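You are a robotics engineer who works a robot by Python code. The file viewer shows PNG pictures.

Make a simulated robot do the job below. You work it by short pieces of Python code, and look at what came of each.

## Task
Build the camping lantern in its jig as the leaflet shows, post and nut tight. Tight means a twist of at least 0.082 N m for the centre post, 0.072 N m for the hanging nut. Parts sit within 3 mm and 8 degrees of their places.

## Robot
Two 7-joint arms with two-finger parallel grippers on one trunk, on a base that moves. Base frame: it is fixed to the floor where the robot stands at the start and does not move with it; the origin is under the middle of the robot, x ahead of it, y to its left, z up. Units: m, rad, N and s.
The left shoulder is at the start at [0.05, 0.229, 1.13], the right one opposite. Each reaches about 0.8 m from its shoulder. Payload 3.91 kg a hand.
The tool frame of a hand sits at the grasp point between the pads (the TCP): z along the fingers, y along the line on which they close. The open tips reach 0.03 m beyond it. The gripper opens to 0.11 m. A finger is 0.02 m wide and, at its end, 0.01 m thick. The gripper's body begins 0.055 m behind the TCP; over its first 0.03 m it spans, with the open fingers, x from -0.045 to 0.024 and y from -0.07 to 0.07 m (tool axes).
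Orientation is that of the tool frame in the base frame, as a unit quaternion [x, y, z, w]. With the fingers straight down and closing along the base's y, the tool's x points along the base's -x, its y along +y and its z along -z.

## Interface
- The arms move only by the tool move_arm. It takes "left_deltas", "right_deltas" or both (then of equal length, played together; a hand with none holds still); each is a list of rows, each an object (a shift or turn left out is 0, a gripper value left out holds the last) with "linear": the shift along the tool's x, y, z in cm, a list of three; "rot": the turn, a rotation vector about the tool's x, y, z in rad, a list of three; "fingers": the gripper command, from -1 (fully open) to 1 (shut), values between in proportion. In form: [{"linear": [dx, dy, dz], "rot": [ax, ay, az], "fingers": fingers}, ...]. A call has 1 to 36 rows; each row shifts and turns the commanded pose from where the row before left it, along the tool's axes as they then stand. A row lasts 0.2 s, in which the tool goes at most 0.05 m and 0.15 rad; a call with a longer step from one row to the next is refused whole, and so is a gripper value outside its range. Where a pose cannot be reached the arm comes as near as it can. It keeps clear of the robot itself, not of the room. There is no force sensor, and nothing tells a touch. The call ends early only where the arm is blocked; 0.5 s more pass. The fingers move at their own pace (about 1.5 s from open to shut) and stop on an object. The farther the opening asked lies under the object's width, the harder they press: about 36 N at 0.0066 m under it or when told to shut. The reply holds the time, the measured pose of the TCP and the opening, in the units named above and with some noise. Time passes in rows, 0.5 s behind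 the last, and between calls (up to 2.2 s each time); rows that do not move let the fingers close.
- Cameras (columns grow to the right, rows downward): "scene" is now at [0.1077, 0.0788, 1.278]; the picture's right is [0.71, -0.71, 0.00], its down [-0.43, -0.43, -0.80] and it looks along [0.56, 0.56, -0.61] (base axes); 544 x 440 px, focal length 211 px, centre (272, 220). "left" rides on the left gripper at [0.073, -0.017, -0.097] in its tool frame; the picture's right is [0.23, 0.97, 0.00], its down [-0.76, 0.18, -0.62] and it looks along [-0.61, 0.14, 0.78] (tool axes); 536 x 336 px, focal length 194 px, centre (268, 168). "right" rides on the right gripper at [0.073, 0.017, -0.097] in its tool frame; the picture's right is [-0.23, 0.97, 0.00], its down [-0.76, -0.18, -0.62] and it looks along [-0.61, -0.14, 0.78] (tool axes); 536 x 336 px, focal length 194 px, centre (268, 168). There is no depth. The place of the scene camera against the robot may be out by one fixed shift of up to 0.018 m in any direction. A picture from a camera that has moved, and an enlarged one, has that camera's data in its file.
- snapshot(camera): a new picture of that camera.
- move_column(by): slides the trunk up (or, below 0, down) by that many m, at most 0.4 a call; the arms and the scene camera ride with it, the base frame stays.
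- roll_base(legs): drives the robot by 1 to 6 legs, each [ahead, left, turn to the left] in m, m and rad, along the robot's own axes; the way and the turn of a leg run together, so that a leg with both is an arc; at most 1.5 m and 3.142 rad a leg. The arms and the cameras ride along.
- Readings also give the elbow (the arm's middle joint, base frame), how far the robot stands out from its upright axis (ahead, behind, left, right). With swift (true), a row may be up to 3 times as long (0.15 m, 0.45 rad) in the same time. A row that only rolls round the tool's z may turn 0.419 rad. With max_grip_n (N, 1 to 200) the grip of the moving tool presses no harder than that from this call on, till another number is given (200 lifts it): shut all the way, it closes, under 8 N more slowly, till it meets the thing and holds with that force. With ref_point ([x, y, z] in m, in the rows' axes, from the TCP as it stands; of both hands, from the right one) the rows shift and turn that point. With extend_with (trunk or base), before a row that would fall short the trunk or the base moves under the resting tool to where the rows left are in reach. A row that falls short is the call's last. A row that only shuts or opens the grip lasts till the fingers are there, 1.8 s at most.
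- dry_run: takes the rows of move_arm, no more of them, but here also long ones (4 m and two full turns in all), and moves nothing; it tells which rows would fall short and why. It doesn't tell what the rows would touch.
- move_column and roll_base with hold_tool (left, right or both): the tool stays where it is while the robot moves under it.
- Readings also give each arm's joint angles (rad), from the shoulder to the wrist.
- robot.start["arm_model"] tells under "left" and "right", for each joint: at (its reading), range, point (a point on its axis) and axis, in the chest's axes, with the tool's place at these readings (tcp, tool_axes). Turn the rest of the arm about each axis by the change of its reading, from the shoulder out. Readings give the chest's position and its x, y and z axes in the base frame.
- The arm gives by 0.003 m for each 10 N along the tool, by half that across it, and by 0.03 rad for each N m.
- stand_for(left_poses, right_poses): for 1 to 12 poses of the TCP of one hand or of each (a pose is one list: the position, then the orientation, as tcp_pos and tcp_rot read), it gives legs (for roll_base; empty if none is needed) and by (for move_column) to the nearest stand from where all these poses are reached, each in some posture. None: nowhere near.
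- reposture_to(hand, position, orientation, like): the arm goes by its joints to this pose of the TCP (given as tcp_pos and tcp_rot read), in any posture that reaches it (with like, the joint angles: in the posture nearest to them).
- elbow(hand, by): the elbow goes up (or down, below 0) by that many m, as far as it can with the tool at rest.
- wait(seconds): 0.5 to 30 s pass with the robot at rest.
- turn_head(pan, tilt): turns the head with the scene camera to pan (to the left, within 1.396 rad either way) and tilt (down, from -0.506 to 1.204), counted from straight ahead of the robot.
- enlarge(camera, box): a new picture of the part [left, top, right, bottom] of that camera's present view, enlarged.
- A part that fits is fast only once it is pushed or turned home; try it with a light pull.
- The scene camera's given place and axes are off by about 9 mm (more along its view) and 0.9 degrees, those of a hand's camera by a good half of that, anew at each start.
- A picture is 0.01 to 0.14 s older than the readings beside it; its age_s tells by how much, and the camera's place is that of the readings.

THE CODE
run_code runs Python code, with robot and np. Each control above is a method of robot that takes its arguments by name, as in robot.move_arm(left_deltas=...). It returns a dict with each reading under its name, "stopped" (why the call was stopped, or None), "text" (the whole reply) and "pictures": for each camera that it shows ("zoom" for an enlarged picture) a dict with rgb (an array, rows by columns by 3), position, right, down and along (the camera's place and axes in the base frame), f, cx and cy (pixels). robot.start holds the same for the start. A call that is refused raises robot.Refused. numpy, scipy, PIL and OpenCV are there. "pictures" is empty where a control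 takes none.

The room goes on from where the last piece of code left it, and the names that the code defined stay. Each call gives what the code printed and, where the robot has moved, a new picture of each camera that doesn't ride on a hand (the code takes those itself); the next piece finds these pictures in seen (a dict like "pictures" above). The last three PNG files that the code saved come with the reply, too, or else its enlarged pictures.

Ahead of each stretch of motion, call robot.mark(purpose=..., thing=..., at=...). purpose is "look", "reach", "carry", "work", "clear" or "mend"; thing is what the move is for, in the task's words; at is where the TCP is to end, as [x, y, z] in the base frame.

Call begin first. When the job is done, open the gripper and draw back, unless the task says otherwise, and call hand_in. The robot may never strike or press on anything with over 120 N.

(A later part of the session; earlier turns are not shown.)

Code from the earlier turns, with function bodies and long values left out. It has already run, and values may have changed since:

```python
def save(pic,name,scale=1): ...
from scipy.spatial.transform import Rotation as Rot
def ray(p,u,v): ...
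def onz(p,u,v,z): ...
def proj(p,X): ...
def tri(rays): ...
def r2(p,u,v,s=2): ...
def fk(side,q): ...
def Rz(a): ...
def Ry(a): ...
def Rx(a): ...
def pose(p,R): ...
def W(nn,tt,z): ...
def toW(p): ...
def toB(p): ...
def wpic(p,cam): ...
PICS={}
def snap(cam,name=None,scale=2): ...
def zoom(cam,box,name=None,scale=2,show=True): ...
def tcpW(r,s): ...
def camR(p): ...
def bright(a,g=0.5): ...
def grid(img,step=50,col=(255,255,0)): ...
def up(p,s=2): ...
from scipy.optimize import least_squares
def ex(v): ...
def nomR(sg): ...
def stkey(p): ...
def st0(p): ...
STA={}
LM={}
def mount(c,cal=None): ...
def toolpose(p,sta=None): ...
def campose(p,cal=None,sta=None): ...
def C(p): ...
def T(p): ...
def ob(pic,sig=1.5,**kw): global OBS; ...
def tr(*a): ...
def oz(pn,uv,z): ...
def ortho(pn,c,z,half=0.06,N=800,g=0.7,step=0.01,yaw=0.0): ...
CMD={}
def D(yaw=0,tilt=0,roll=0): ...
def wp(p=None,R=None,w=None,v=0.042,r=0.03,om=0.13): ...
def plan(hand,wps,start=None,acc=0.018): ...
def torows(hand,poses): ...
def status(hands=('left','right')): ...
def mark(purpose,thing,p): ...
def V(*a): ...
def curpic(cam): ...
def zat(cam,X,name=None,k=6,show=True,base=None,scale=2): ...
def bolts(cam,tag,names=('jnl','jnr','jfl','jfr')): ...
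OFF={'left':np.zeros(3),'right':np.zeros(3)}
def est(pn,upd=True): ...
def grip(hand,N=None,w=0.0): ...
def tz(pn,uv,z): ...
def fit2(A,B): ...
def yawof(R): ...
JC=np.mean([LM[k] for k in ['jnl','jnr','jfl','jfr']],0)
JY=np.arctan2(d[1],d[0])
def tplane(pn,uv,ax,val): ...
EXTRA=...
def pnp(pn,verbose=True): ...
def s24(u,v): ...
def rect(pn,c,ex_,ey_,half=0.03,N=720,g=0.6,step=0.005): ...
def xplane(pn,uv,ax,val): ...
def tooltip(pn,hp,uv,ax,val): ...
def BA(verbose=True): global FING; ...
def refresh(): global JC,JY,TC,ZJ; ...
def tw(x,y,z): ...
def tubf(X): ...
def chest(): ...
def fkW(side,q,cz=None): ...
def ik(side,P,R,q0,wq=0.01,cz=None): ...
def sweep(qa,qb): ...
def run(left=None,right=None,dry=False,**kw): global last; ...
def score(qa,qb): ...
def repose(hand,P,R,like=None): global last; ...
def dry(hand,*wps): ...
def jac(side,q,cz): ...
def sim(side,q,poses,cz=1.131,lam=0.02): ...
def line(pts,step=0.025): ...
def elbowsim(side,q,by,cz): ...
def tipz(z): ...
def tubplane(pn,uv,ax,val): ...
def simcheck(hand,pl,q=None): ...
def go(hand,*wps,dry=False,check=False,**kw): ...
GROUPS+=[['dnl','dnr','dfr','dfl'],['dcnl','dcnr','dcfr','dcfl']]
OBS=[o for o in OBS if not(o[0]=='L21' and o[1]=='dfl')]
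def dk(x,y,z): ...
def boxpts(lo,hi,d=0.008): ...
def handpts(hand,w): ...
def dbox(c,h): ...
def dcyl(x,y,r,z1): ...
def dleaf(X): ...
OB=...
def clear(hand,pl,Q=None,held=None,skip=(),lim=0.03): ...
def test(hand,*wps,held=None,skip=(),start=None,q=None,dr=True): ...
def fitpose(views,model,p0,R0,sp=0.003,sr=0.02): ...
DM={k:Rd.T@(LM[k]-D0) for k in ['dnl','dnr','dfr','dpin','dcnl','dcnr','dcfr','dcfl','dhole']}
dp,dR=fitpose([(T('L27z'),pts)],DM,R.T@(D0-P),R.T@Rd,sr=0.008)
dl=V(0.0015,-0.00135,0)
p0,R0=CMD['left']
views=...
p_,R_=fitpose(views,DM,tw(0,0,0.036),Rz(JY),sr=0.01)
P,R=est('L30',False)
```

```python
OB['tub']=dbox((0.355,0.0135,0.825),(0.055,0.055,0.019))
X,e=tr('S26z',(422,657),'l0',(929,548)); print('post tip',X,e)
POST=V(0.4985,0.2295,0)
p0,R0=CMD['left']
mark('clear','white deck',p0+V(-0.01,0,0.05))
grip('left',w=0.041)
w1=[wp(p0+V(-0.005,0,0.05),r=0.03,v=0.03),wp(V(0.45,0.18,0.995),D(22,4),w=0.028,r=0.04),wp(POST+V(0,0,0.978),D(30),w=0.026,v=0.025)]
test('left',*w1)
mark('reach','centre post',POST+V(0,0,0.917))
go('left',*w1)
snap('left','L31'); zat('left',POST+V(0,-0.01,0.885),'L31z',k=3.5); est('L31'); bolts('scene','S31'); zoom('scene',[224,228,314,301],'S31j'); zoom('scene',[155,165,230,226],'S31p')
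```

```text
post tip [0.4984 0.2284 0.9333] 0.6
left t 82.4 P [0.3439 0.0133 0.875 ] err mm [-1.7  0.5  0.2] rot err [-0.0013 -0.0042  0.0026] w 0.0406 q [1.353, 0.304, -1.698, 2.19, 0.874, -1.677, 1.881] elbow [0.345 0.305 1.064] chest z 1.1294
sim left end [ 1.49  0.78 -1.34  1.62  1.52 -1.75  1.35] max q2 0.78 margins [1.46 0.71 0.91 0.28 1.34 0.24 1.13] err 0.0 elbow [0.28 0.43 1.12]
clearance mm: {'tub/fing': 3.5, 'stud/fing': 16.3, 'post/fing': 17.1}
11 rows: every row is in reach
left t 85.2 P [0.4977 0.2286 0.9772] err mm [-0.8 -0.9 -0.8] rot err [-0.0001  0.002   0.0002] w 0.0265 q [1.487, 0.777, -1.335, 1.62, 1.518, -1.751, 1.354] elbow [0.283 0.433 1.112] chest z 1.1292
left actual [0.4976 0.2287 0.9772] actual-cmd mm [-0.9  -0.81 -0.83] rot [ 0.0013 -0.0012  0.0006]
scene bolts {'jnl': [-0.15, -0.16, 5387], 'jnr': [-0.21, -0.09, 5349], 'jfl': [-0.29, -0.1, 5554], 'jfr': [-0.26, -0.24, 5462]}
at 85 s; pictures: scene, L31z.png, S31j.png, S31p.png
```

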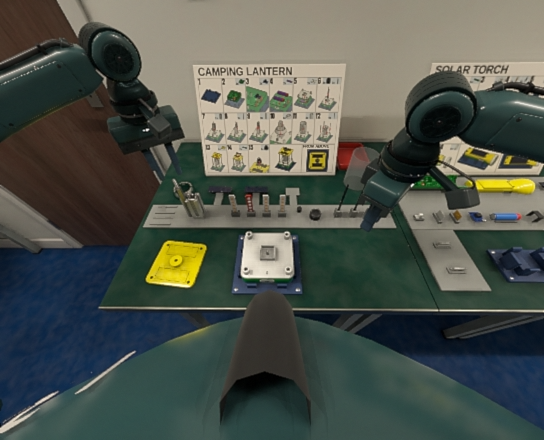

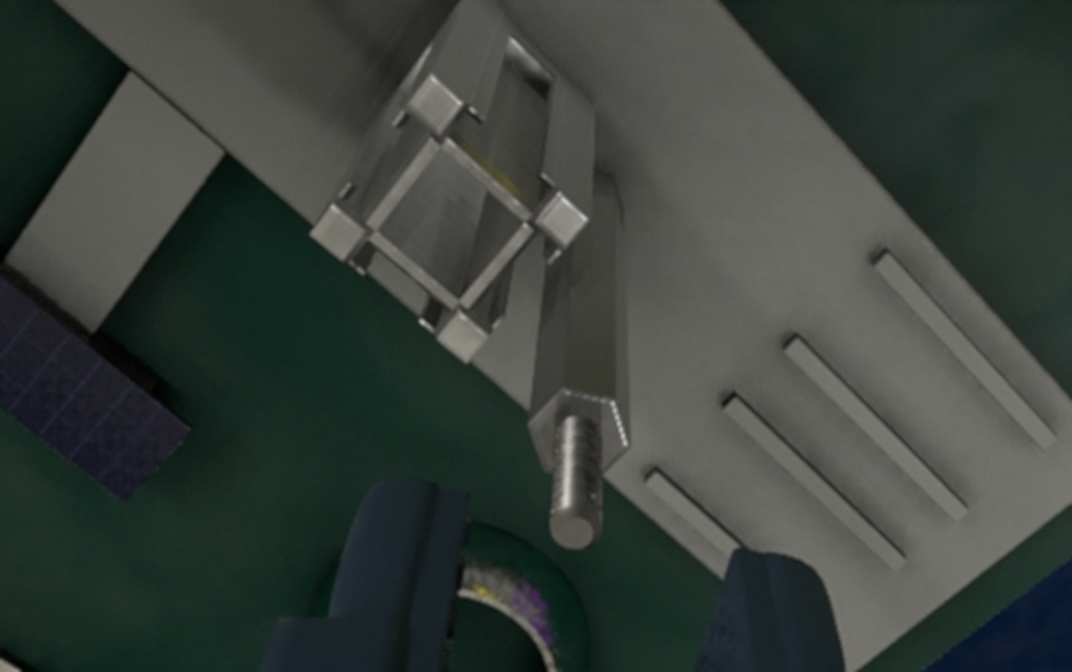

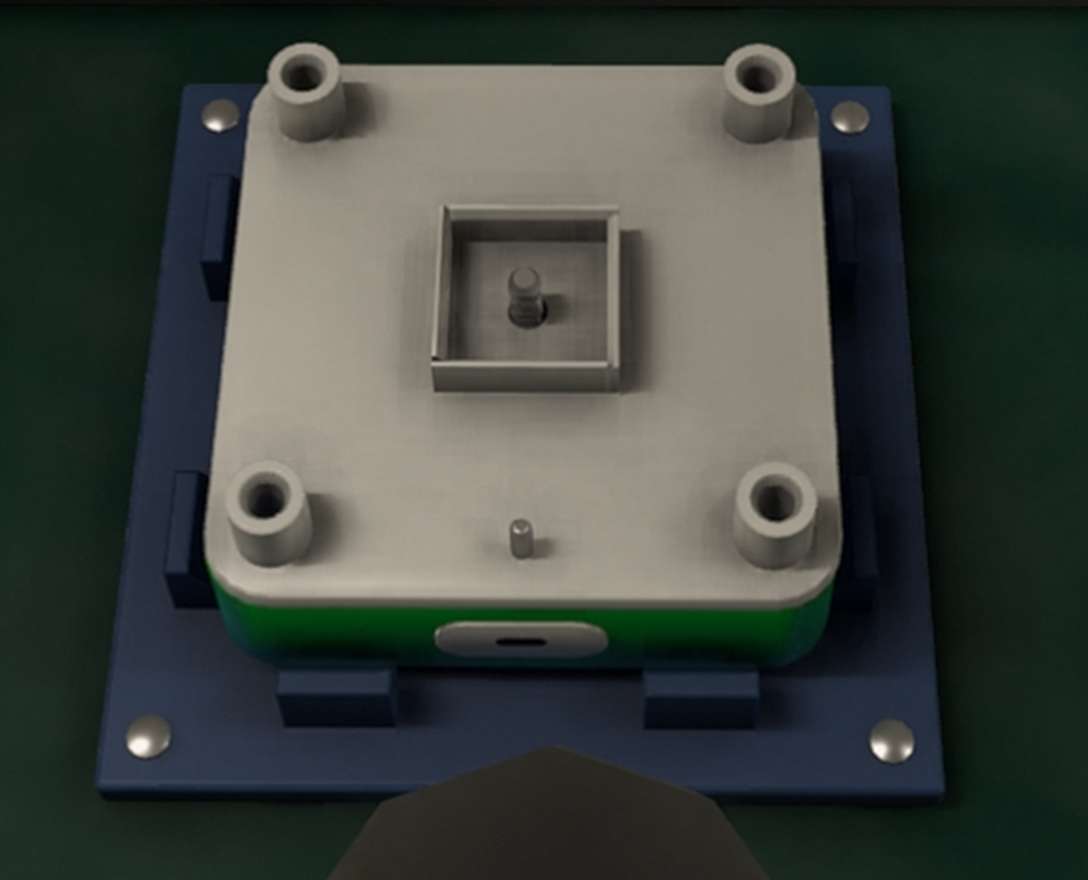

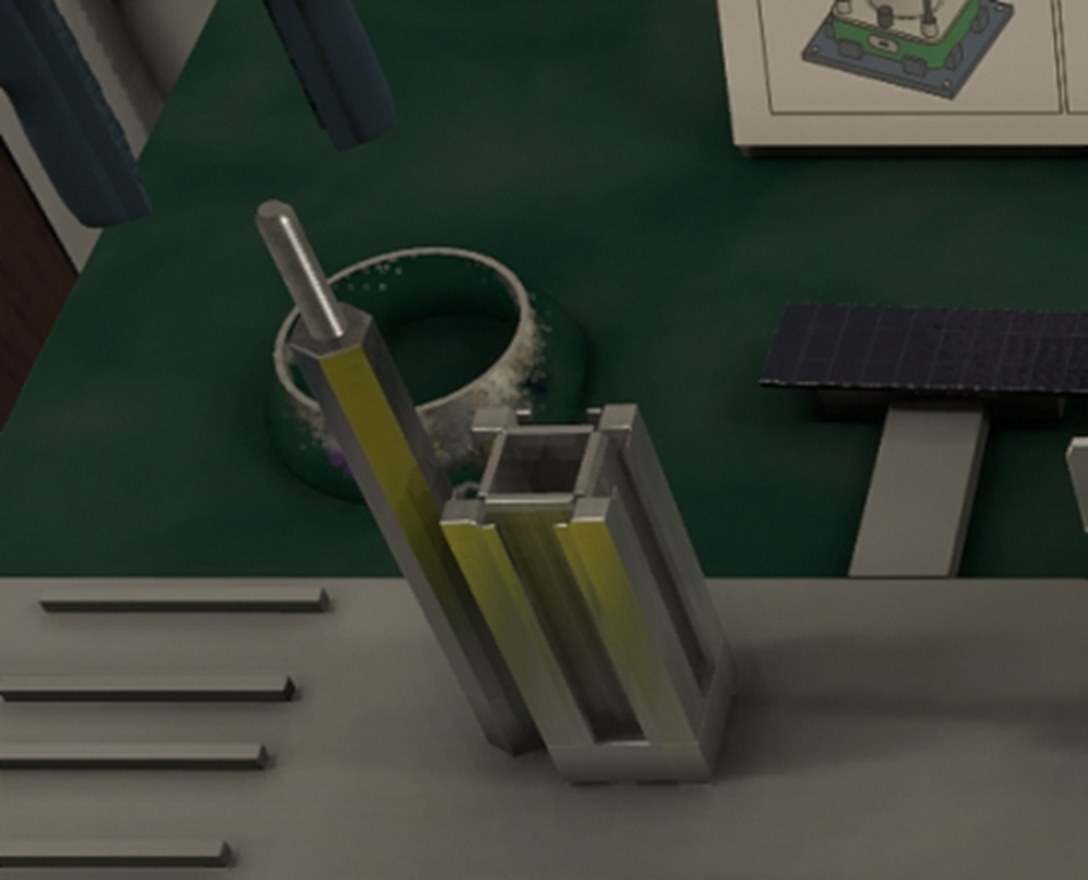

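```python
KN=LM['knob'].copy(); print(KN)
w1=[wp(V(0.46,-0.11,0.955),D(10),r=0.05),wp(V(KN[0]-0.003,KN[1],0.925),D(0),w=0.021,r=0.02),wp(V(KN[0],KN[1],0.861),v=0.02)]
test('right',*w1)
mark('reach','black knob',V(KN[0],KN[1],0.839))
go('right',*w1)
snap('right','R32'); zoom('right',[150,60,390,210],'R32z'); bolts('right','R32'); est('R32'); zat('scene',V(0.5,-0.06,0.84),'S32z'); bolts('scene','S32')
```

```text
[ 0.5108 -0.0712  0.8186]
sim right end [ 1.38  0.36 -1.54  1.39  1.4  -1.5   1.04] max q2 0.86 margins [1.46 0.76 1.02 0.44 1.3  0.34 1.94] err 0.0 elbow [ 0.34 -0.32  1.07]
clearance mm: {'strip4/fing': 14.9, 'nut/fing': 4.0}
11 rows: every row is in reach
right t 87.8 P [ 0.508  -0.0703  0.8579] err mm [-2.8  0.8 -3.1] rot err [0.     0.     0.0009] w 0.0215 q [1.361, 0.356, -1.529, 1.396, 1.382, -1.508, 1.044] elbow [ 0.34  -0.319  1.074] chest z 1.1328
right bolts {}
right actual [ 0.508  -0.0698  0.8586] actual-cmd mm [-2.8   1.38 -2.43] rot [-0.0003 -0.0004 -0.    ]
scene bolts {'jnl': [-0.23, -0.23, 5486], 'jnr': [-0.27, -0.2, 5335], 'jfl': [-0.33, -0.25, 5480], 'jfr': [-0.31, -0.27, 5434]}
at 88 s; pictures: scene, R32.png, R32z.png, S32z.png
```

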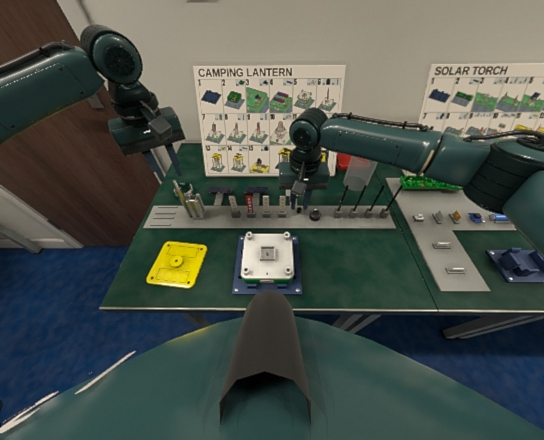

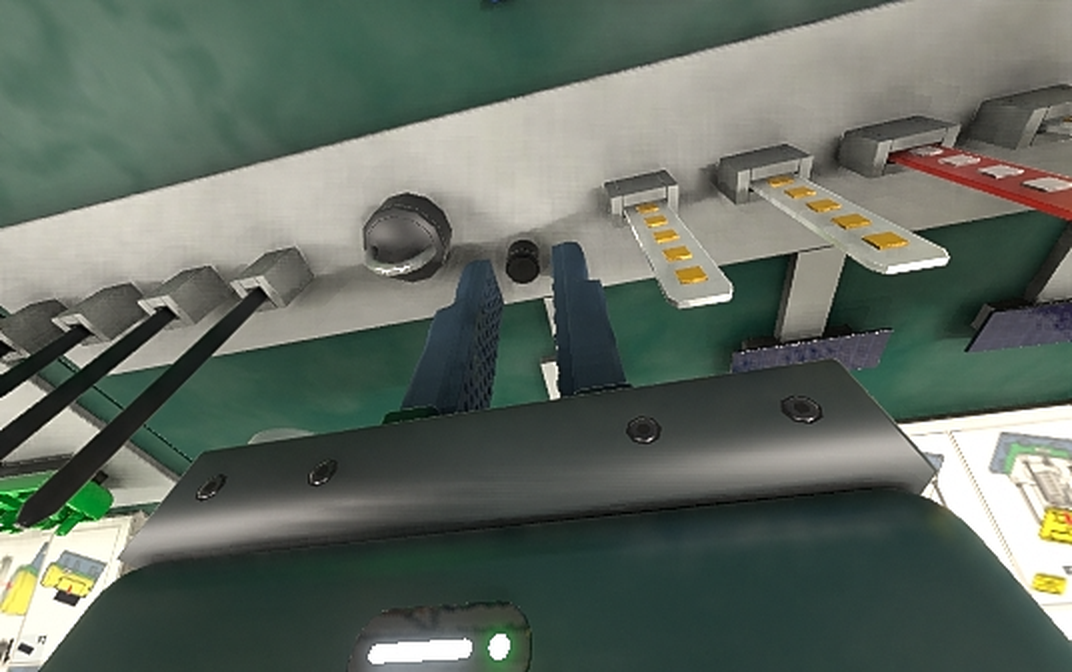

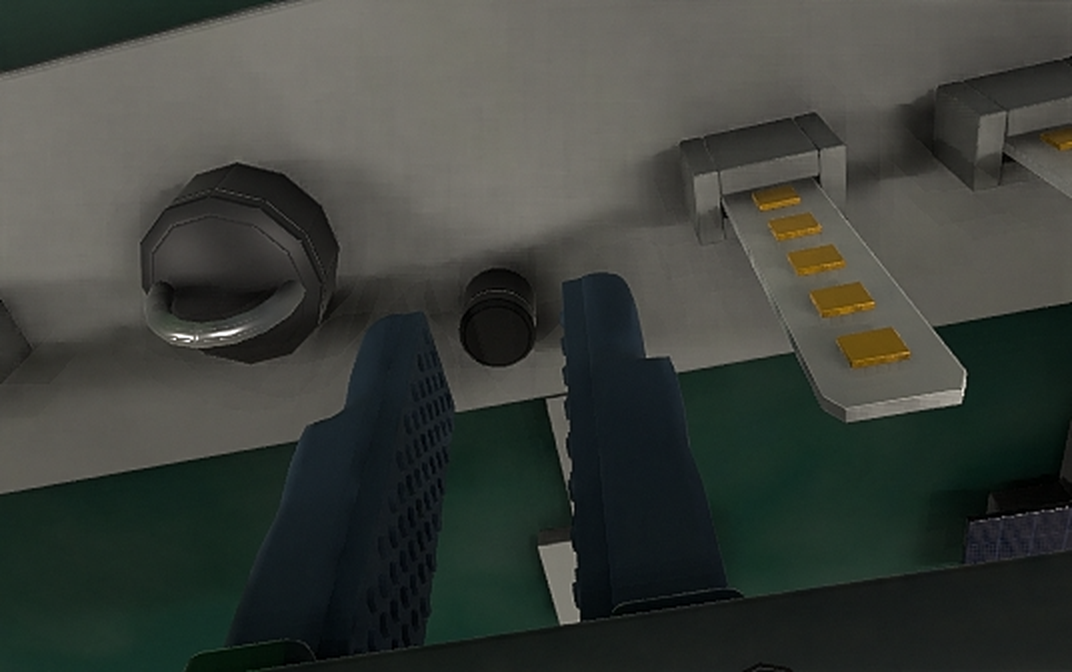

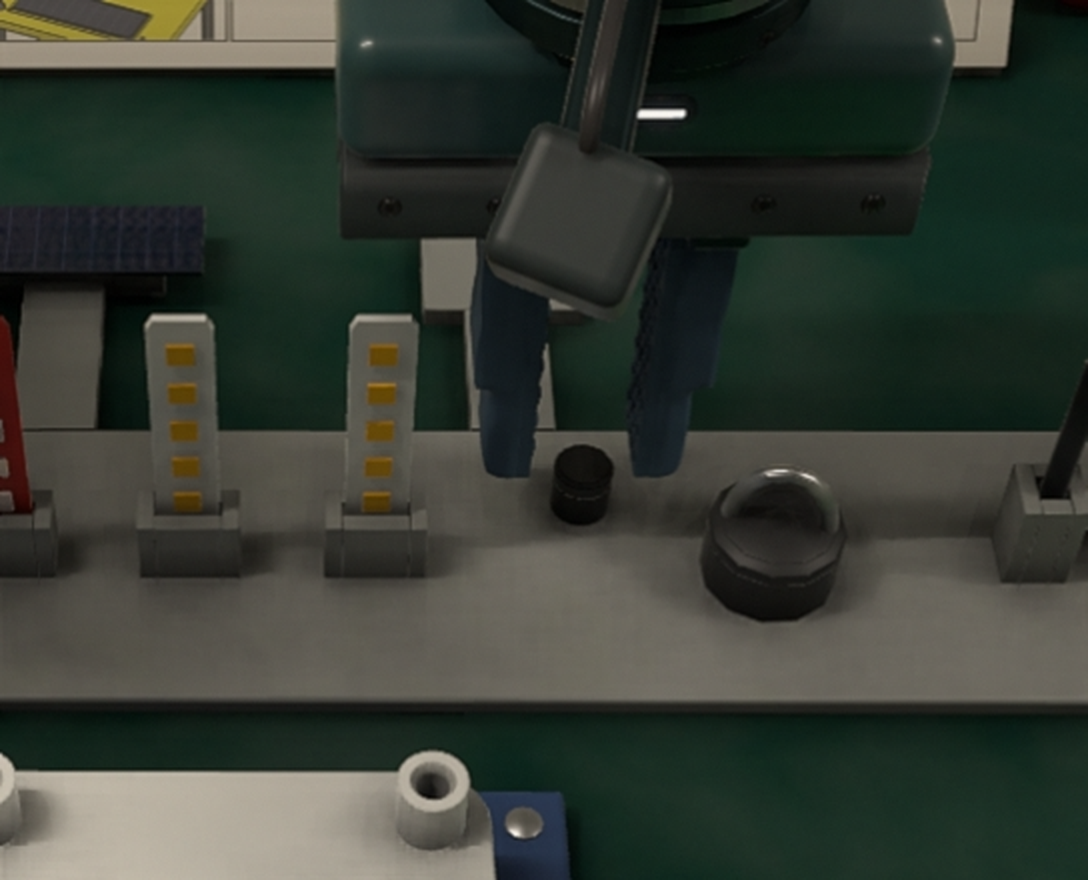

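```python
ob('R32z',2,knob=(497.5,335),led4=(875,350)); ob('R32',1.5,led3=(886,241)); ob('S32z',1.5,knob=(583.5,465),led4=(384,355.5),led3=(180,355.5))
zoom('right',[310,50,536,192],'R32s',show=False); zoom('right',[0,110,170,275],'R32r',show=False)
pnp('S32z'); pnp('R32'); P,R=est('R32'); X,e=tr('R32z',(497.5,335),'S32z',(583.5,465)); print(X,e)
KN=oz('R32z',(497.5,335),0.8186); print(KN)
go('right',wp(V(KN[0],KN[1],0.852)-OFF['right'],v=0.01,r=0.004),wp(V(KN[0],KN[1],0.8385)-OFF['right'],w=0.018,v=0.01))
grip('right',25)
snap('right','R33'); zoom('right',[210,95,330,170],'R33z');
```

```text
pnp ('scene', 87.8) 7 pts [ 0.0003  0.0001 -0.      0.0002  0.0001  0.0001] max res 1.3
pnp ('right', 87.8) 3 pts [ 0.0004  0.0009  0.0002  0.0002 -0.     -0.    ] max res 0.6
right actual [ 0.5083 -0.0689  0.8588] actual-cmd mm [-2.42  2.31 -2.24] rot [-0.0002 -0.0004 -0.0001]
[ 0.5096 -0.0709  0.8208] 0.09
[ 0.5107 -0.0714  0.8186]
right t 89.0 P [ 0.5134 -0.0735  0.8388] err mm [ 0.2  0.2 -1.9] rot err [ 0.002  -0.0004  0.0009] w 0.0178 q [1.33, 0.351, -1.539, 1.36, 1.361, -1.475, 1.016] elbow [ 0.339 -0.318  1.065] chest z 1.1328
right t 89.8 P [ 0.5135 -0.0736  0.8387] err mm [ 0.3  0.1 -2. ] rot err [ 0.002  -0.0004  0.0009] w 0.0133 q [1.33, 0.351, -1.539, 1.358, 1.361, -1.475, 1.016] elbow [ 0.339 -0.318  1.065] chest z 1.1328
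at 90 s; pictures: scene, R33.png, R33z.png
```

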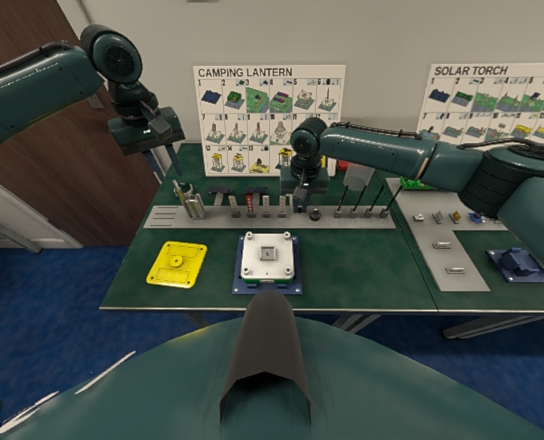

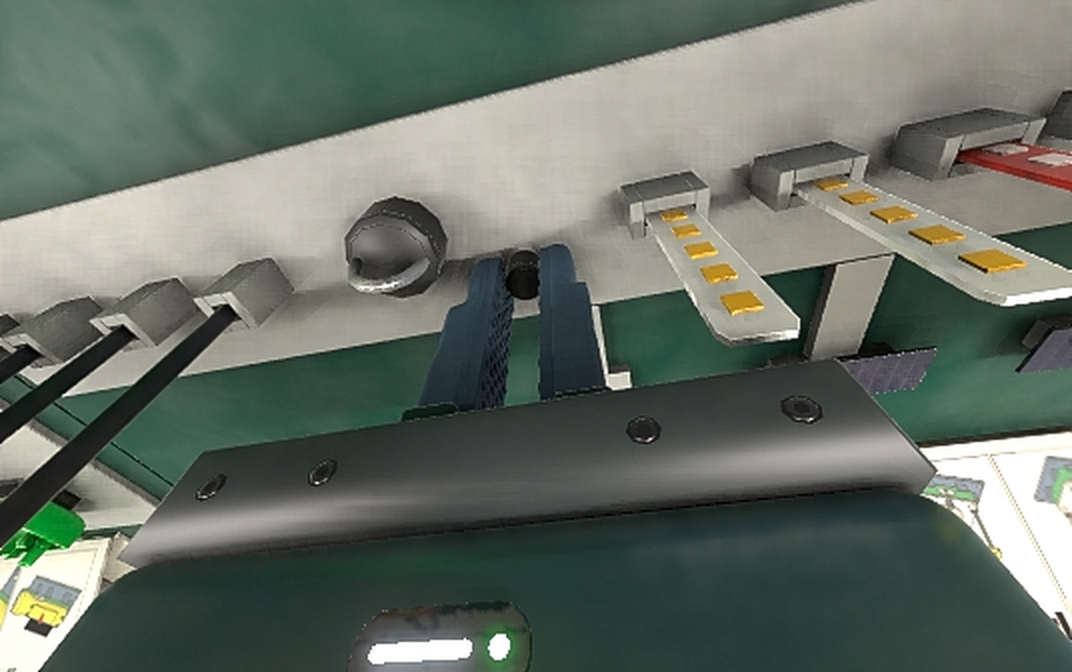

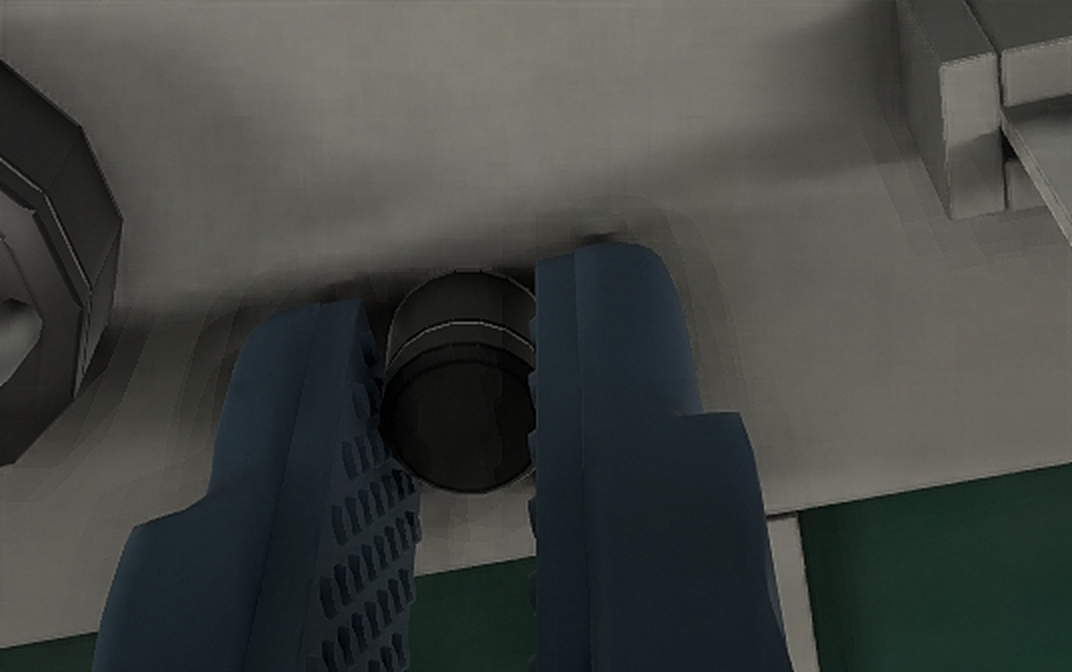

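```python
print(snap('right')['position']-PICS['R33']['position'])
ob('R33',1.2,led4=(742,303),led3=(994,262)); pnp('R33'); P,R=est('R33',False)
ZTR=LM['trl'][2]; zb=P[2]-ZTR
def circle_fit(c,pts,z,r=None):
    X=np.array([onz(c,u/2,v/2,z) for u,v in pts])[:,:2]
    f=(lambda x:np.linalg.norm(X-x[:2],axis=1)-(x[2] if r is None else r))
    s=least_squares(f,np.append(X.mean(0),0.005) if r is None else X.mean(0)+1e-4); return s.x,np.abs(s.fun).max()
print('zb',zb,'bottom',circle_fit(T('R33z'),[(392,322),(410,293),(440,274),(470,269),(505,276),(530,292)],zb))
print('top',circle_fit(T('R33z'),[(383,425),(400,465),(435,488),(475,494),(510,484),(420,356),(470,343),(515,355)],zb-0.013))
print('top face',tz('R33z',(467,427),zb-0.0138))
DC=tw(0.0002,-0.0005,0.035); pin=oz('S31j',(521,525),DC[2]+0.0082); print('pin',tubf(pin),'stud',tubf(oz('S31j',(524.5,279),ZJ+0.0472)))
print([tubf(oz('S31j',uv,DC[2]+0.014)) for uv in [(265,497),(777,499),(303,74),(760,75)]])
```

```text
[0. 0. 0.]
pnp ('right', 89.8) 2 pts [-0.001   0.0005 -0.0001 -0.0001 -0.0001  0.0002] max res 0.4
right actual [ 0.5128 -0.0723  0.8394] actual-cmd mm [-0.31  1.41 -1.35] rot [-0.0014  0.0008 -0.0005]
zb 0.03442436389234349 bottom (array([ 0.0015, -0.0003,  0.0071]), np.float64(1.8826623280463264e-05))
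top (array([ 0.0016, -0.0001,  0.0069]), np.float64(0.0001151568521291944))
top face [ 0.0016 -0.0002  0.0206]
pin [-45.22  -1.31  43.2 ] stud [-0.23 -0.95 47.2 ]
[array([-43.09,  41.47,  49.  ]), array([-43.01, -44.19,  49.  ]), array([42.63, 41.74, 49.  ]), array([ 42.64, -44.26,  49.  ])]
at 90 s; pictures: none, as the robot has not moved
```

```python
TC=tw(-0.0002,-0.0012,0)
inh=V(0.00155,-0.0002,0.0344); Rt=D(-25); tgt=tw(-0.0455,0,0.035)-Rt@inh
p0=CMD['right'][0]
w2=[wp(V(p0[0],p0[1]-0.002,0.925),r=0.02,v=0.03),wp(V(0.40,-0.045,0.935),D(-15),r=0.05),wp(tgt+V(0,0,0.04),Rt,r=0.015),wp(tgt+V(0,0,0.0145),v=0.012)]
test('right',*w2)
mark('carry','black knob',tgt)
run(right=(lambda pl:pl+[pl[-1]])(plan('right',w2)))
snap('right','R34'); bolts('right','R34'); zoom('right',[120,60,420,250],'R34y'); zoom('right',[210,85,330,160],'R34z'); bolts('scene','S34'); zat('scene',tw(-0.03,0,0.045),'S34z',k=8);
```

```text
sim right end [ 1.35  0.25 -1.54  2.02  1.37 -1.64  2.2 ] max q2 0.42 margins [1.51 0.65 1.02 0.49 1.39 0.34 0.8 ] err 0.0 elbow [ 0.35 -0.29  1.07]
clearance mm: {'strip3/body': 29.1, 'strip4/body': 14.3, 'nut/fing': 8.1, 'strip4/fing': 25.3, 'tub/fing': 18.9, 'stud/fing': 28.1}
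11 rows: every row is in reach
right t 92.4 P [0.3088 0.0134 0.8934] err mm [-2.   0.6  0.5] rot err [ 0.0018 -0.0008  0.0003] w 0.0133 q [1.386, 0.244, -1.555, 2.025, 1.396, -1.623, 2.211] elbow [ 0.352 -0.28   1.071] chest z 1.1268
right bolts {'jnl': [-0.1, 0.57, 4940], 'jnr': [-0.12, 0.42, 5058], 'jfl': [-0.08, 0.58, 4992]}
scene bolts {'jnl': [-0.15, -0.15, 5545], 'jnr': [-0.15, -0.21, 5480]}
at 92 s; pictures: scene, R34y.png, R34z.png, S34z.png
```

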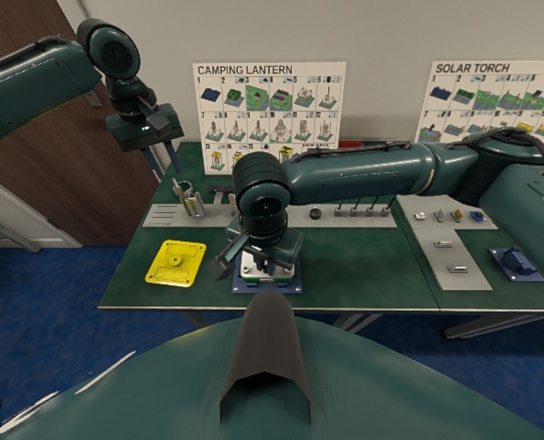

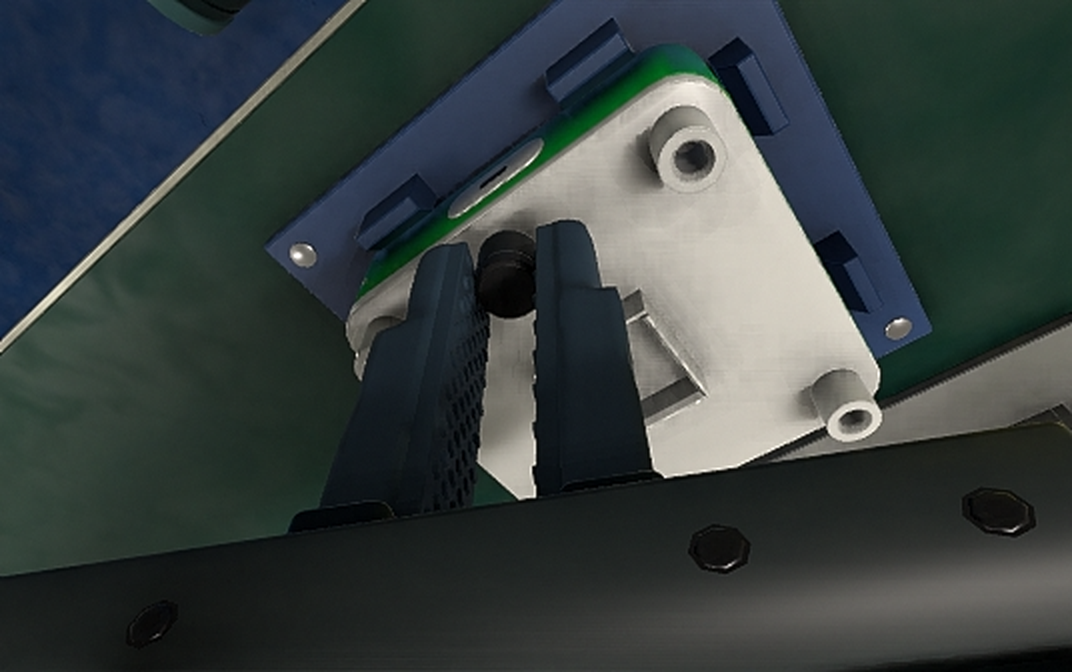

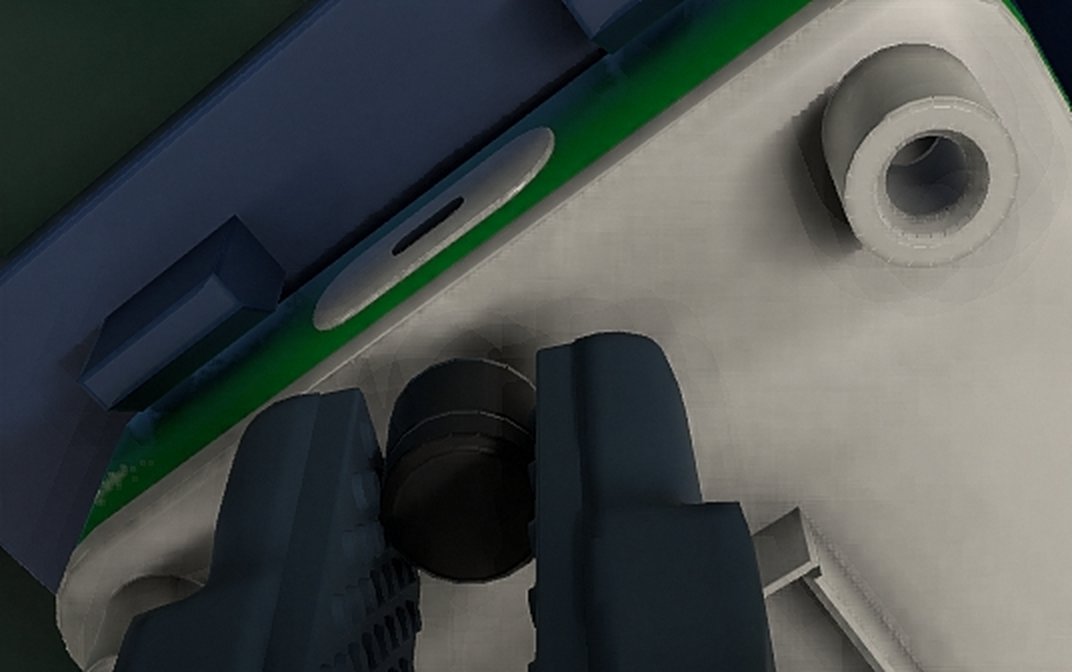

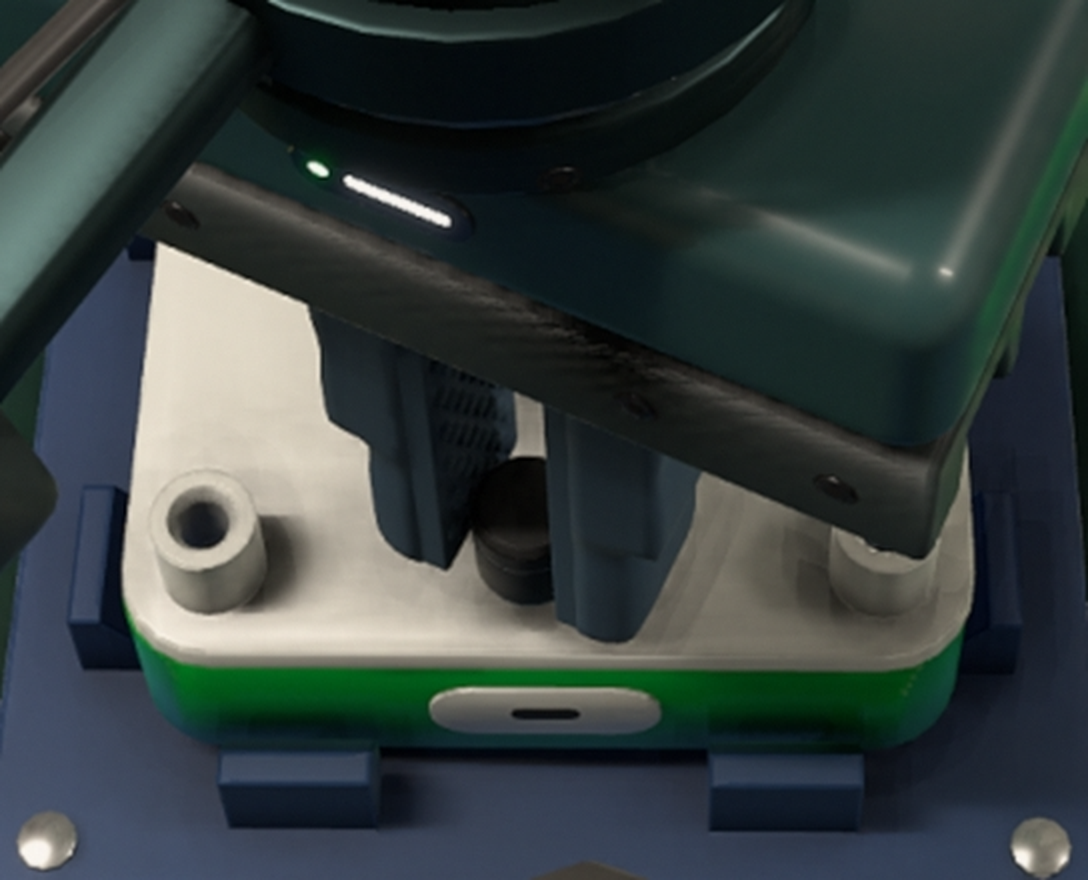

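```python
ob('S31j',1.5,enl=(265,497),enr=(777,499),efl=(303,74),efr=(760,75),ecnl=(431,364),ecnr=(619,365),ecfl=(439,206),ecfr=(619,207))
ob('R34z',2.5,enl=(933,181)); ob('R34y',1.5,efl=(854,419),ecfl=(709,397)); ob('S34z',2,enl=(203,521)); ob('S32z',1.5,efr=(433,781))
GROUPS+=[['enl','enr','efl','efr'],['ecnl','ecnr','ecfl','ecfr']]
BA(False); JC0=JC.copy(); TCk=TC.copy(); refresh(); 
TC=np.mean([LM[k] for k in ['enl','enr','efl','efr']],0); print('sockets centre',TC); TC[2]=ZJ
print([tubf(LM[k]) for k in ['enl','enr','efl','efr','ecnl','ecnr','ecfl','ecfr']])
P,R=est('R34'); print('knob bottom',tubf(P+R@inh))
print('pin base near edge',tubf(oz('S31j',(521,558),ZJ+0.035)),'pin top',tubf(oz('S31j',(521,526),ZJ+0.043)),'stud',tubf(oz('S31j',(524.5,279),ZJ+0.0472)))
print('knob near edge by scene',tubf(oz('S34z',(527,604),(P+R@inh)[2])))
save(ortho('S31j',tw(-0.046,0,0),ZJ+0.035,0.01,500,yaw=JY,step=0.002),'a.png')
```

```text
big ('L17z', 'knob') [1.5873 2.7275]
big ('S2a', 'dcnr') [-2.5433 -1.4575]
big ('S31j', 'ecfl') [ 3.8668 -0.3602]
big ('R34z', 'enl') [ 7.6441 -1.0874]
big ('R34y', 'efl') [ 0.3761 -8.5745]
big ('R34y', 'ecfl') [  5.2797 -11.3782]
JC [0.3553 0.0138 0.8076] -0.47 TC [0.3558 0.0132 0.8076]
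sockets centre [0.3654 0.0129 0.8394]
[array([-45.07,  44.27,  31.82]), array([-44.8 , -44.62,  31.8 ]), array([45.18, 44.83, 31.81]), array([ 44.69, -44.47,  31.79]), array([-15.13,  17.53,  24.94]), array([-15.2 , -17.07,  24.94]), array([18.85, 16.44, 24.96]), array([ 18.65, -17.06,  24.94])]
right actual [0.3092 0.0143 0.8925] actual-cmd mm [-1.68  1.61 -0.43] rot [-0.0024  0.0007  0.0027]
knob bottom [-57.78   1.33  50.53]
pin base near edge [-57.38  -0.36  35.  ] pin top [-55.21  -0.55  43.  ] stud [-10.08  -0.2   47.2 ]
knob near edge by scene [-64.71   1.25  50.53]
at 92 s; pictures: a.png
```

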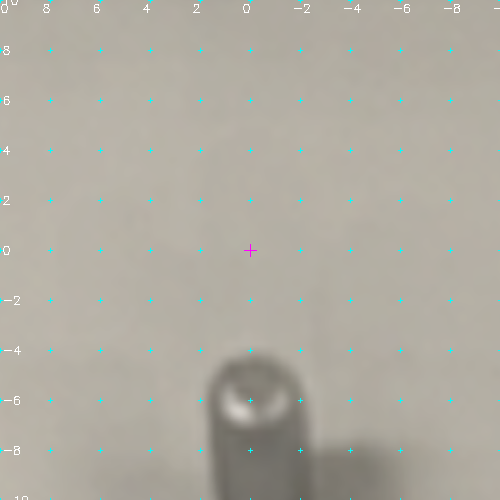

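```python
TC=TCk.copy(); 
for k,(x,y,z) in dict(enl=(-1,1,49),enr=(-1,-1,49),efl=(1,1,49),efr=(1,-1,49)).items(): LM[k]=tw(x*0.043,y*0.043,z/1000)
for k,(x,y,z) in dict(ecnl=(-1,1,45),ecnr=(-1,-1,45),ecfl=(1,1,45),ecfr=(1,-1,45)).items(): LM[k]=tw(x*0.016,y*0.016,z/1000)
BA(False);BA(); refresh()
TC=np.mean([LM[k] for k in ['enl','enr','efl','efr']],0); print('sockets centre',TC); TC[2]=ZJ
print([tubf(LM[k]) for k in ['enl','enr','efl','efr','ecnl','ecnr','ecfl','ecfr']])
P,R=est('R34'); print('knob bottom',tubf(P+R@inh))
ZD=tubf(LM['enl'])[2]/1000-0.014
print('pin base near edge',tubf(oz('S31j',(521,558),ZJ+ZD)),'pin top',tubf(oz('S31j',(521,526),ZJ+ZD+0.008)),'stud',tubf(oz('S31j',(524.5,279),ZJ+0.0472)))
print('knob near edge by scene',tubf(oz('S34z',(527,604),(P+R@inh)[2])))
save(ortho('S31j',tw(-0.046,0,0),ZJ+ZD,0.01,500,yaw=JY,step=0.002),'a.png')
```

```text
big ('L17z', 'knob') [1.7463 2.6487]
big ('S2a', 'dcnr') [-2.505  -1.4476]
big ('L17z', 'knob') [1.7463 2.6487]
big ('S2a', 'dcnr') [-2.505  -1.4476]
rms 0.4269587274102085 FING [0.0097 0.0008 0.0301] 
f [-0.7  0.4  0.2  0.4  0.7  0.2  0.9 -2.6  0.2  0.4  0.1 -0.1 -0.8  0.4 -1.   1.3 -0.1 -0.6 -0.8  1.1  1.2 -0.1 -1.7 -1.4 -1.1 -0.9  0.2  0.4 -0.3 -0.1  1.
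  1.2  0.5  0.2 -0.1  0.9  0.5  0.2  0.6 -1. ] 
t [-1.5  0.9  1.2  0.8 -0.8  0.4 -0.4 -1.  -0.3 -0.5  0.2  0.   0.1 -0.1]
left [ 0.0028  0.0026  0.0006  0.004  -0.0029  0.0011]
right [-0.0033  0.0033 -0.0018  0.0056 -0.002  -0.0093]
scene [ 0.0021 -0.003   0.0012 -0.0021 -0.0078  0.0068]
JC [0.3551 0.0138 0.8087] -0.49 TC [0.3556 0.0132 0.8087]
sockets centre [0.3562 0.0128 0.8556]
[array([-43.24,  43.02,  46.92]), array([-43.03, -43.14,  46.92]), array([43.07, 43.23, 46.92]), array([ 43.2 , -43.11,  46.92]), array([-17.72,  16.24,  46.34]), array([-17.76, -16.59,  46.34]), array([14.35, 16.23, 46.34]), array([ 14.33, -16.57,  46.34])]
right actual [0.3089 0.0138 0.893 ] actual-cmd mm [-1.9   1.05  0.09] rot [-0.0007  0.0005  0.0023]
knob bottom [-48.81   0.95  49.93]
pin base near edge [-47.59   0.17  32.92] pin top [-45.39  -0.01  40.92] stud [-1.23  0.27 47.2 ]
knob near edge by scene [-55.43   1.68  49.93]
at 92 s; pictures: a.png
```

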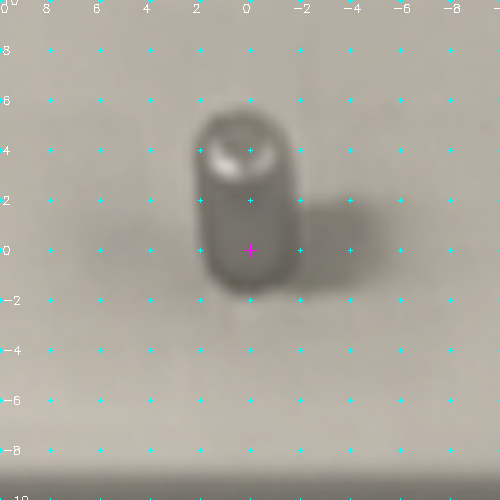

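```python
EXTRA.append(lambda L:[(L['enl'][2]-L['jnl'][2]-0.049)/0.00015,(L['ecnl'][2]-L['jnl'][2]-0.0446)/0.0002])
OBS=[o for o in OBS if (o[0],o[1]) not in [('L17z','knob'),('S2a','dcnr')]]
BA(False)
def refresh():
    global JC,JY,TC,ZJ
    JC=np.mean([LM[k] for k in ['jnl','jnr','jfl','jfr']],0); ZJ=JC[2]
    d=(LM['jfl']-LM['jnl'])+(LM['jfr']-LM['jnr'])+Rz(-np.pi/2)@((LM['jfl']-LM['jfr'])+(LM['jnl']-LM['jnr'])); JY=np.arctan2(d[1],d[0])
    print('JC',JC,np.degrees(JY).round(2))
refresh(); TC=np.mean([LM[k] for k in ['enl','enr','efl','efr']],0); TC[2]=ZJ; print(TC)
print([tubf(LM[k]) for k in ['enl','enr','efl','efr','ecnl','ecnr','ecfl','ecfr']])
P,R=est('R34'); print('knob bottom',tubf(P+R@inh))
ZD=0.035
print('pin base near edge',tubf(oz('S31j',(521,558),ZJ+ZD)),'pin top',tubf(oz('S31j',(521,526),ZJ+ZD+0.008)),'stud',tubf(oz('S31j',(524.5,279),ZJ+0.0472)))
print('knob by scene',circle_fit(C('S34z'),[(477,560),(485,582),(503,598),(527,604),(548,599)],(P+R@inh)[2],0.007)[0]-TC[:2])
```

```text
JC [0.3551 0.0138 0.8087] -0.48
[0.355  0.0129 0.8087]
[array([-42.95,  42.91,  48.96]), array([-42.78, -42.97,  48.95]), array([42.69, 43.04, 48.94]), array([ 43.04, -42.97,  48.95]), array([-15.61,  16.41,  44.63]), array([-15.65, -16.56,  44.64]), array([16.67, 16.21, 44.65]), array([ 16.58, -16.54,  44.64])]
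right actual [0.3089 0.0137 0.893 ] actual-cmd mm [-1.92  0.99  0.08] rot [-0.0004  0.0005  0.0024]
knob bottom [-47.61   0.9   49.9 ]
pin base near edge [-47.32   0.12  35.  ] pin top [-45.14  -0.06  43.  ] stud [-0.03  0.3  47.2 ]
knob by scene [-0.0471  0.0018]
at 92 s; pictures: none, as the robot has not moved
```

```python
def slow(hand,dl,dz,R=None,v=0.003,hold=1,w=None):
    p0,R0=CMD[hand]; dl=V(dl[0],dl[1],0)/1000; dz=dz/1000; a=np.sign(dz)*min(abs(dz)*0.5,0.004)
    pl=plan(hand,[wp(p0+dl+V(0,0,a),R,v=v,r=0.001),wp(p0+dl+V(0,0,dz),w=w,v=v)]); return run(**{hand:pl+[pl[-1]]*hold})
slow('right',(1.8,-1.1),-5.5)
snap('right','R35'); bolts('right','R35'); zoom('right',[120,60,420,250],'R35y',show=False); pnp('R35'); P,R=est('R35'); print('knob bottom',tubf(P+R@inh))
bolts('scene','S35'); zat('scene',tw(-0.03,0,0.045),'S35z',k=8); pnp('S35z')
print(proj(C('R35y'),np.array([LM['enl'],LM['efl']]))*2); save(PICS['R35y'],'R35y.png',2)
```

```text
right t 93.2 P [0.3131 0.0121 0.8878] err mm [0.5 0.5 0.4] rot err [-0.0008 -0.0018  0.0003] w 0.0133 q [1.377, 0.251, -1.564, 2.016, 1.382, -1.614, 2.196] elbow [ 0.352 -0.285  1.068] chest z 1.1268
right bolts {'jnl': [0.07, 0.36, 4973], 'jnr': [-0.0, -0.01, 5061], 'jfl': [0.36, 0.3, 5028]}
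pnp ('right', 93.2) 3 pts [ 0.     -0.0003 -0.0004 -0.0001  0.      0.0001] max res 0.2
right actual [0.3124 0.012  0.8876] actual-cmd mm [-0.22  0.35  0.21] rot [-0.0008 -0.0002  0.0024]
knob bottom [-44.07  -0.83  44.53]
scene bolts {'jnl': [-0.1, 0.01, 5556], 'jnr': [-0.12, -0.15, 5462]}
pnp ('scene', 93.2) 2 pts [ 0.0001  0.     -0.0001  0.     -0.0001  0.    ] max res 0.2
[[696.6856 150.6127]
 [863.7474 423.0689]]
at 93 s; pictures: scene, R35.png, S35z.png, R35y.png
```

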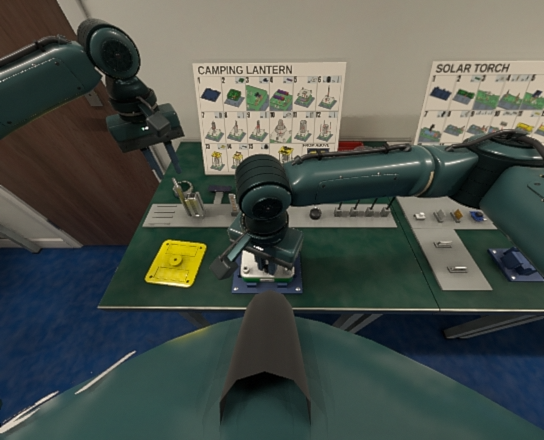

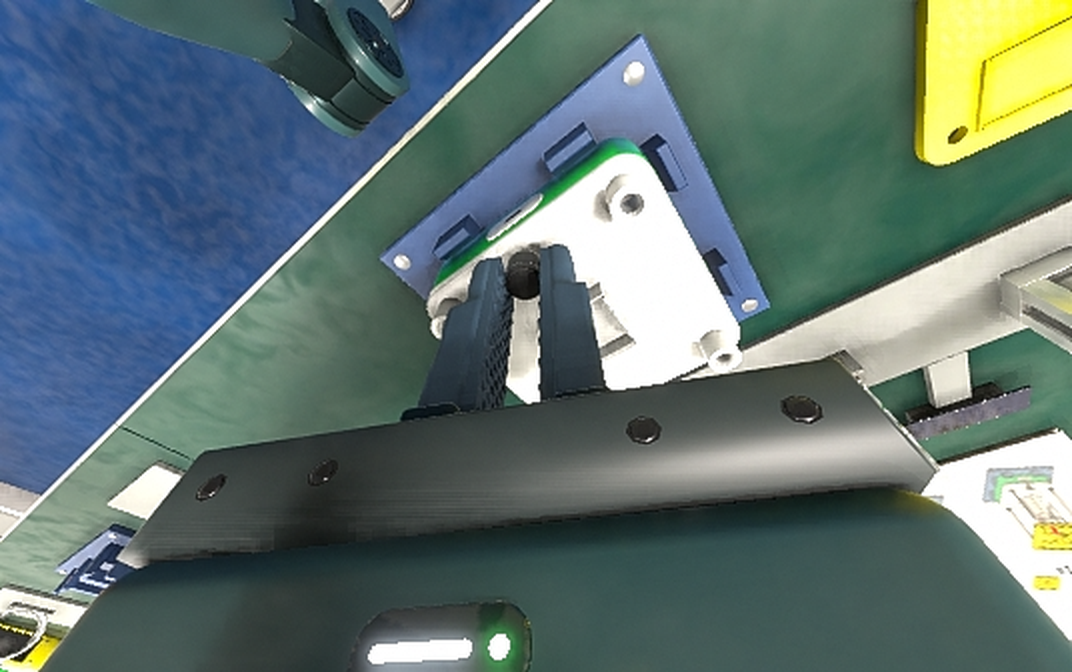

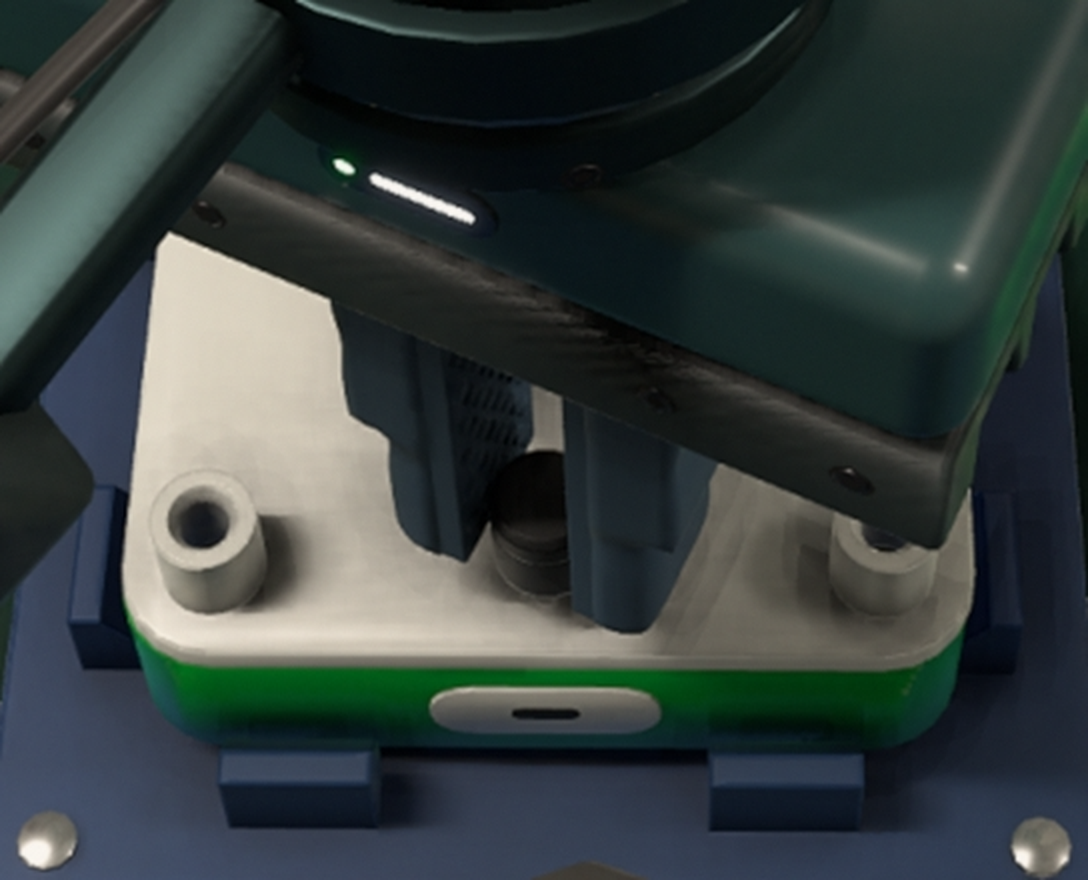

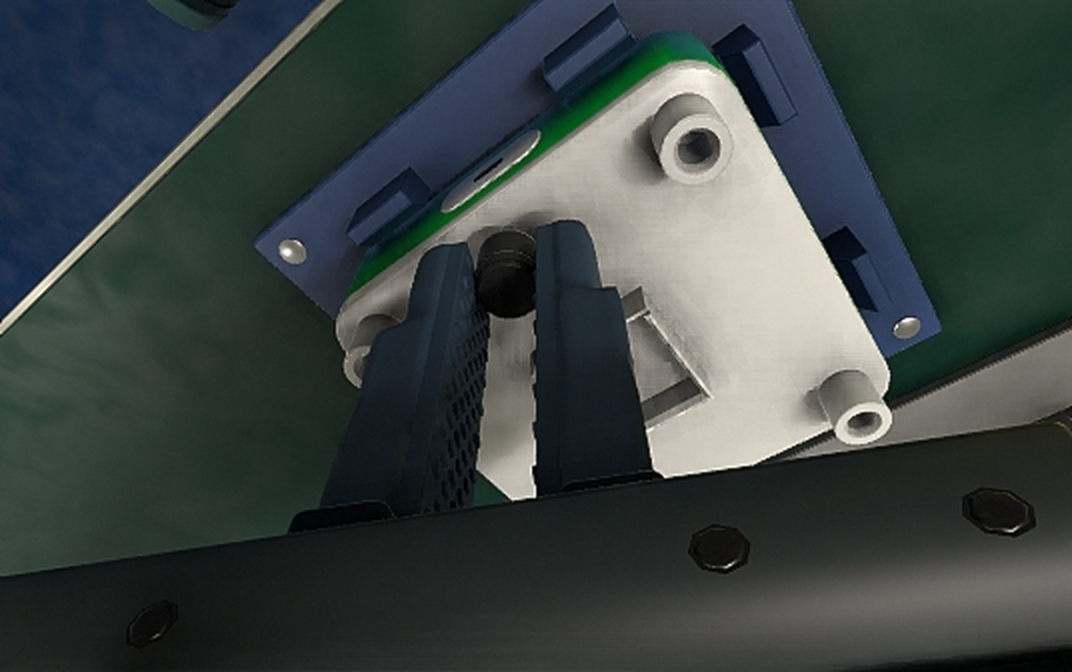

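```python
slow('right',(-1.0,0.7),-3.2,v=0.0015)
snap('right','R36'); bolts('right','R36'); pnp('R36'); P,R=est('R36'); print('knob bottom',tubf(P+R@inh))
zoom('right',[210,85,330,160],'R36z')
```

```text
right t 94.1 P [0.3111 0.0124 0.8839] err mm [-0.5  0.1 -0.3] rot err [0.     0.     0.0003] w 0.0133 q [1.37, 0.253, -1.571, 2.014, 1.374, -1.609, 2.194] elbow [ 0.349 -0.284  1.068] chest z 1.1268
right bolts {'jnl': [-0.27, 0.58, 4980], 'jnr': [-0.37, 0.07, 5078], 'jfl': [0.04, 0.5, 5004]}
pnp ('right', 94.1) 3 pts [ 0.0004 -0.0005 -0.0005 -0.0001 -0.0001  0.0001] max res 0.4
right actual [0.312  0.0121 0.8835] actual-cmd mm [ 0.4  -0.19 -0.73] rot [-0.0017  0.0005  0.0018]
knob bottom [-44.48  -0.7   40.39]
at 94 s; pictures: scene, R36.png, R36z.png
```

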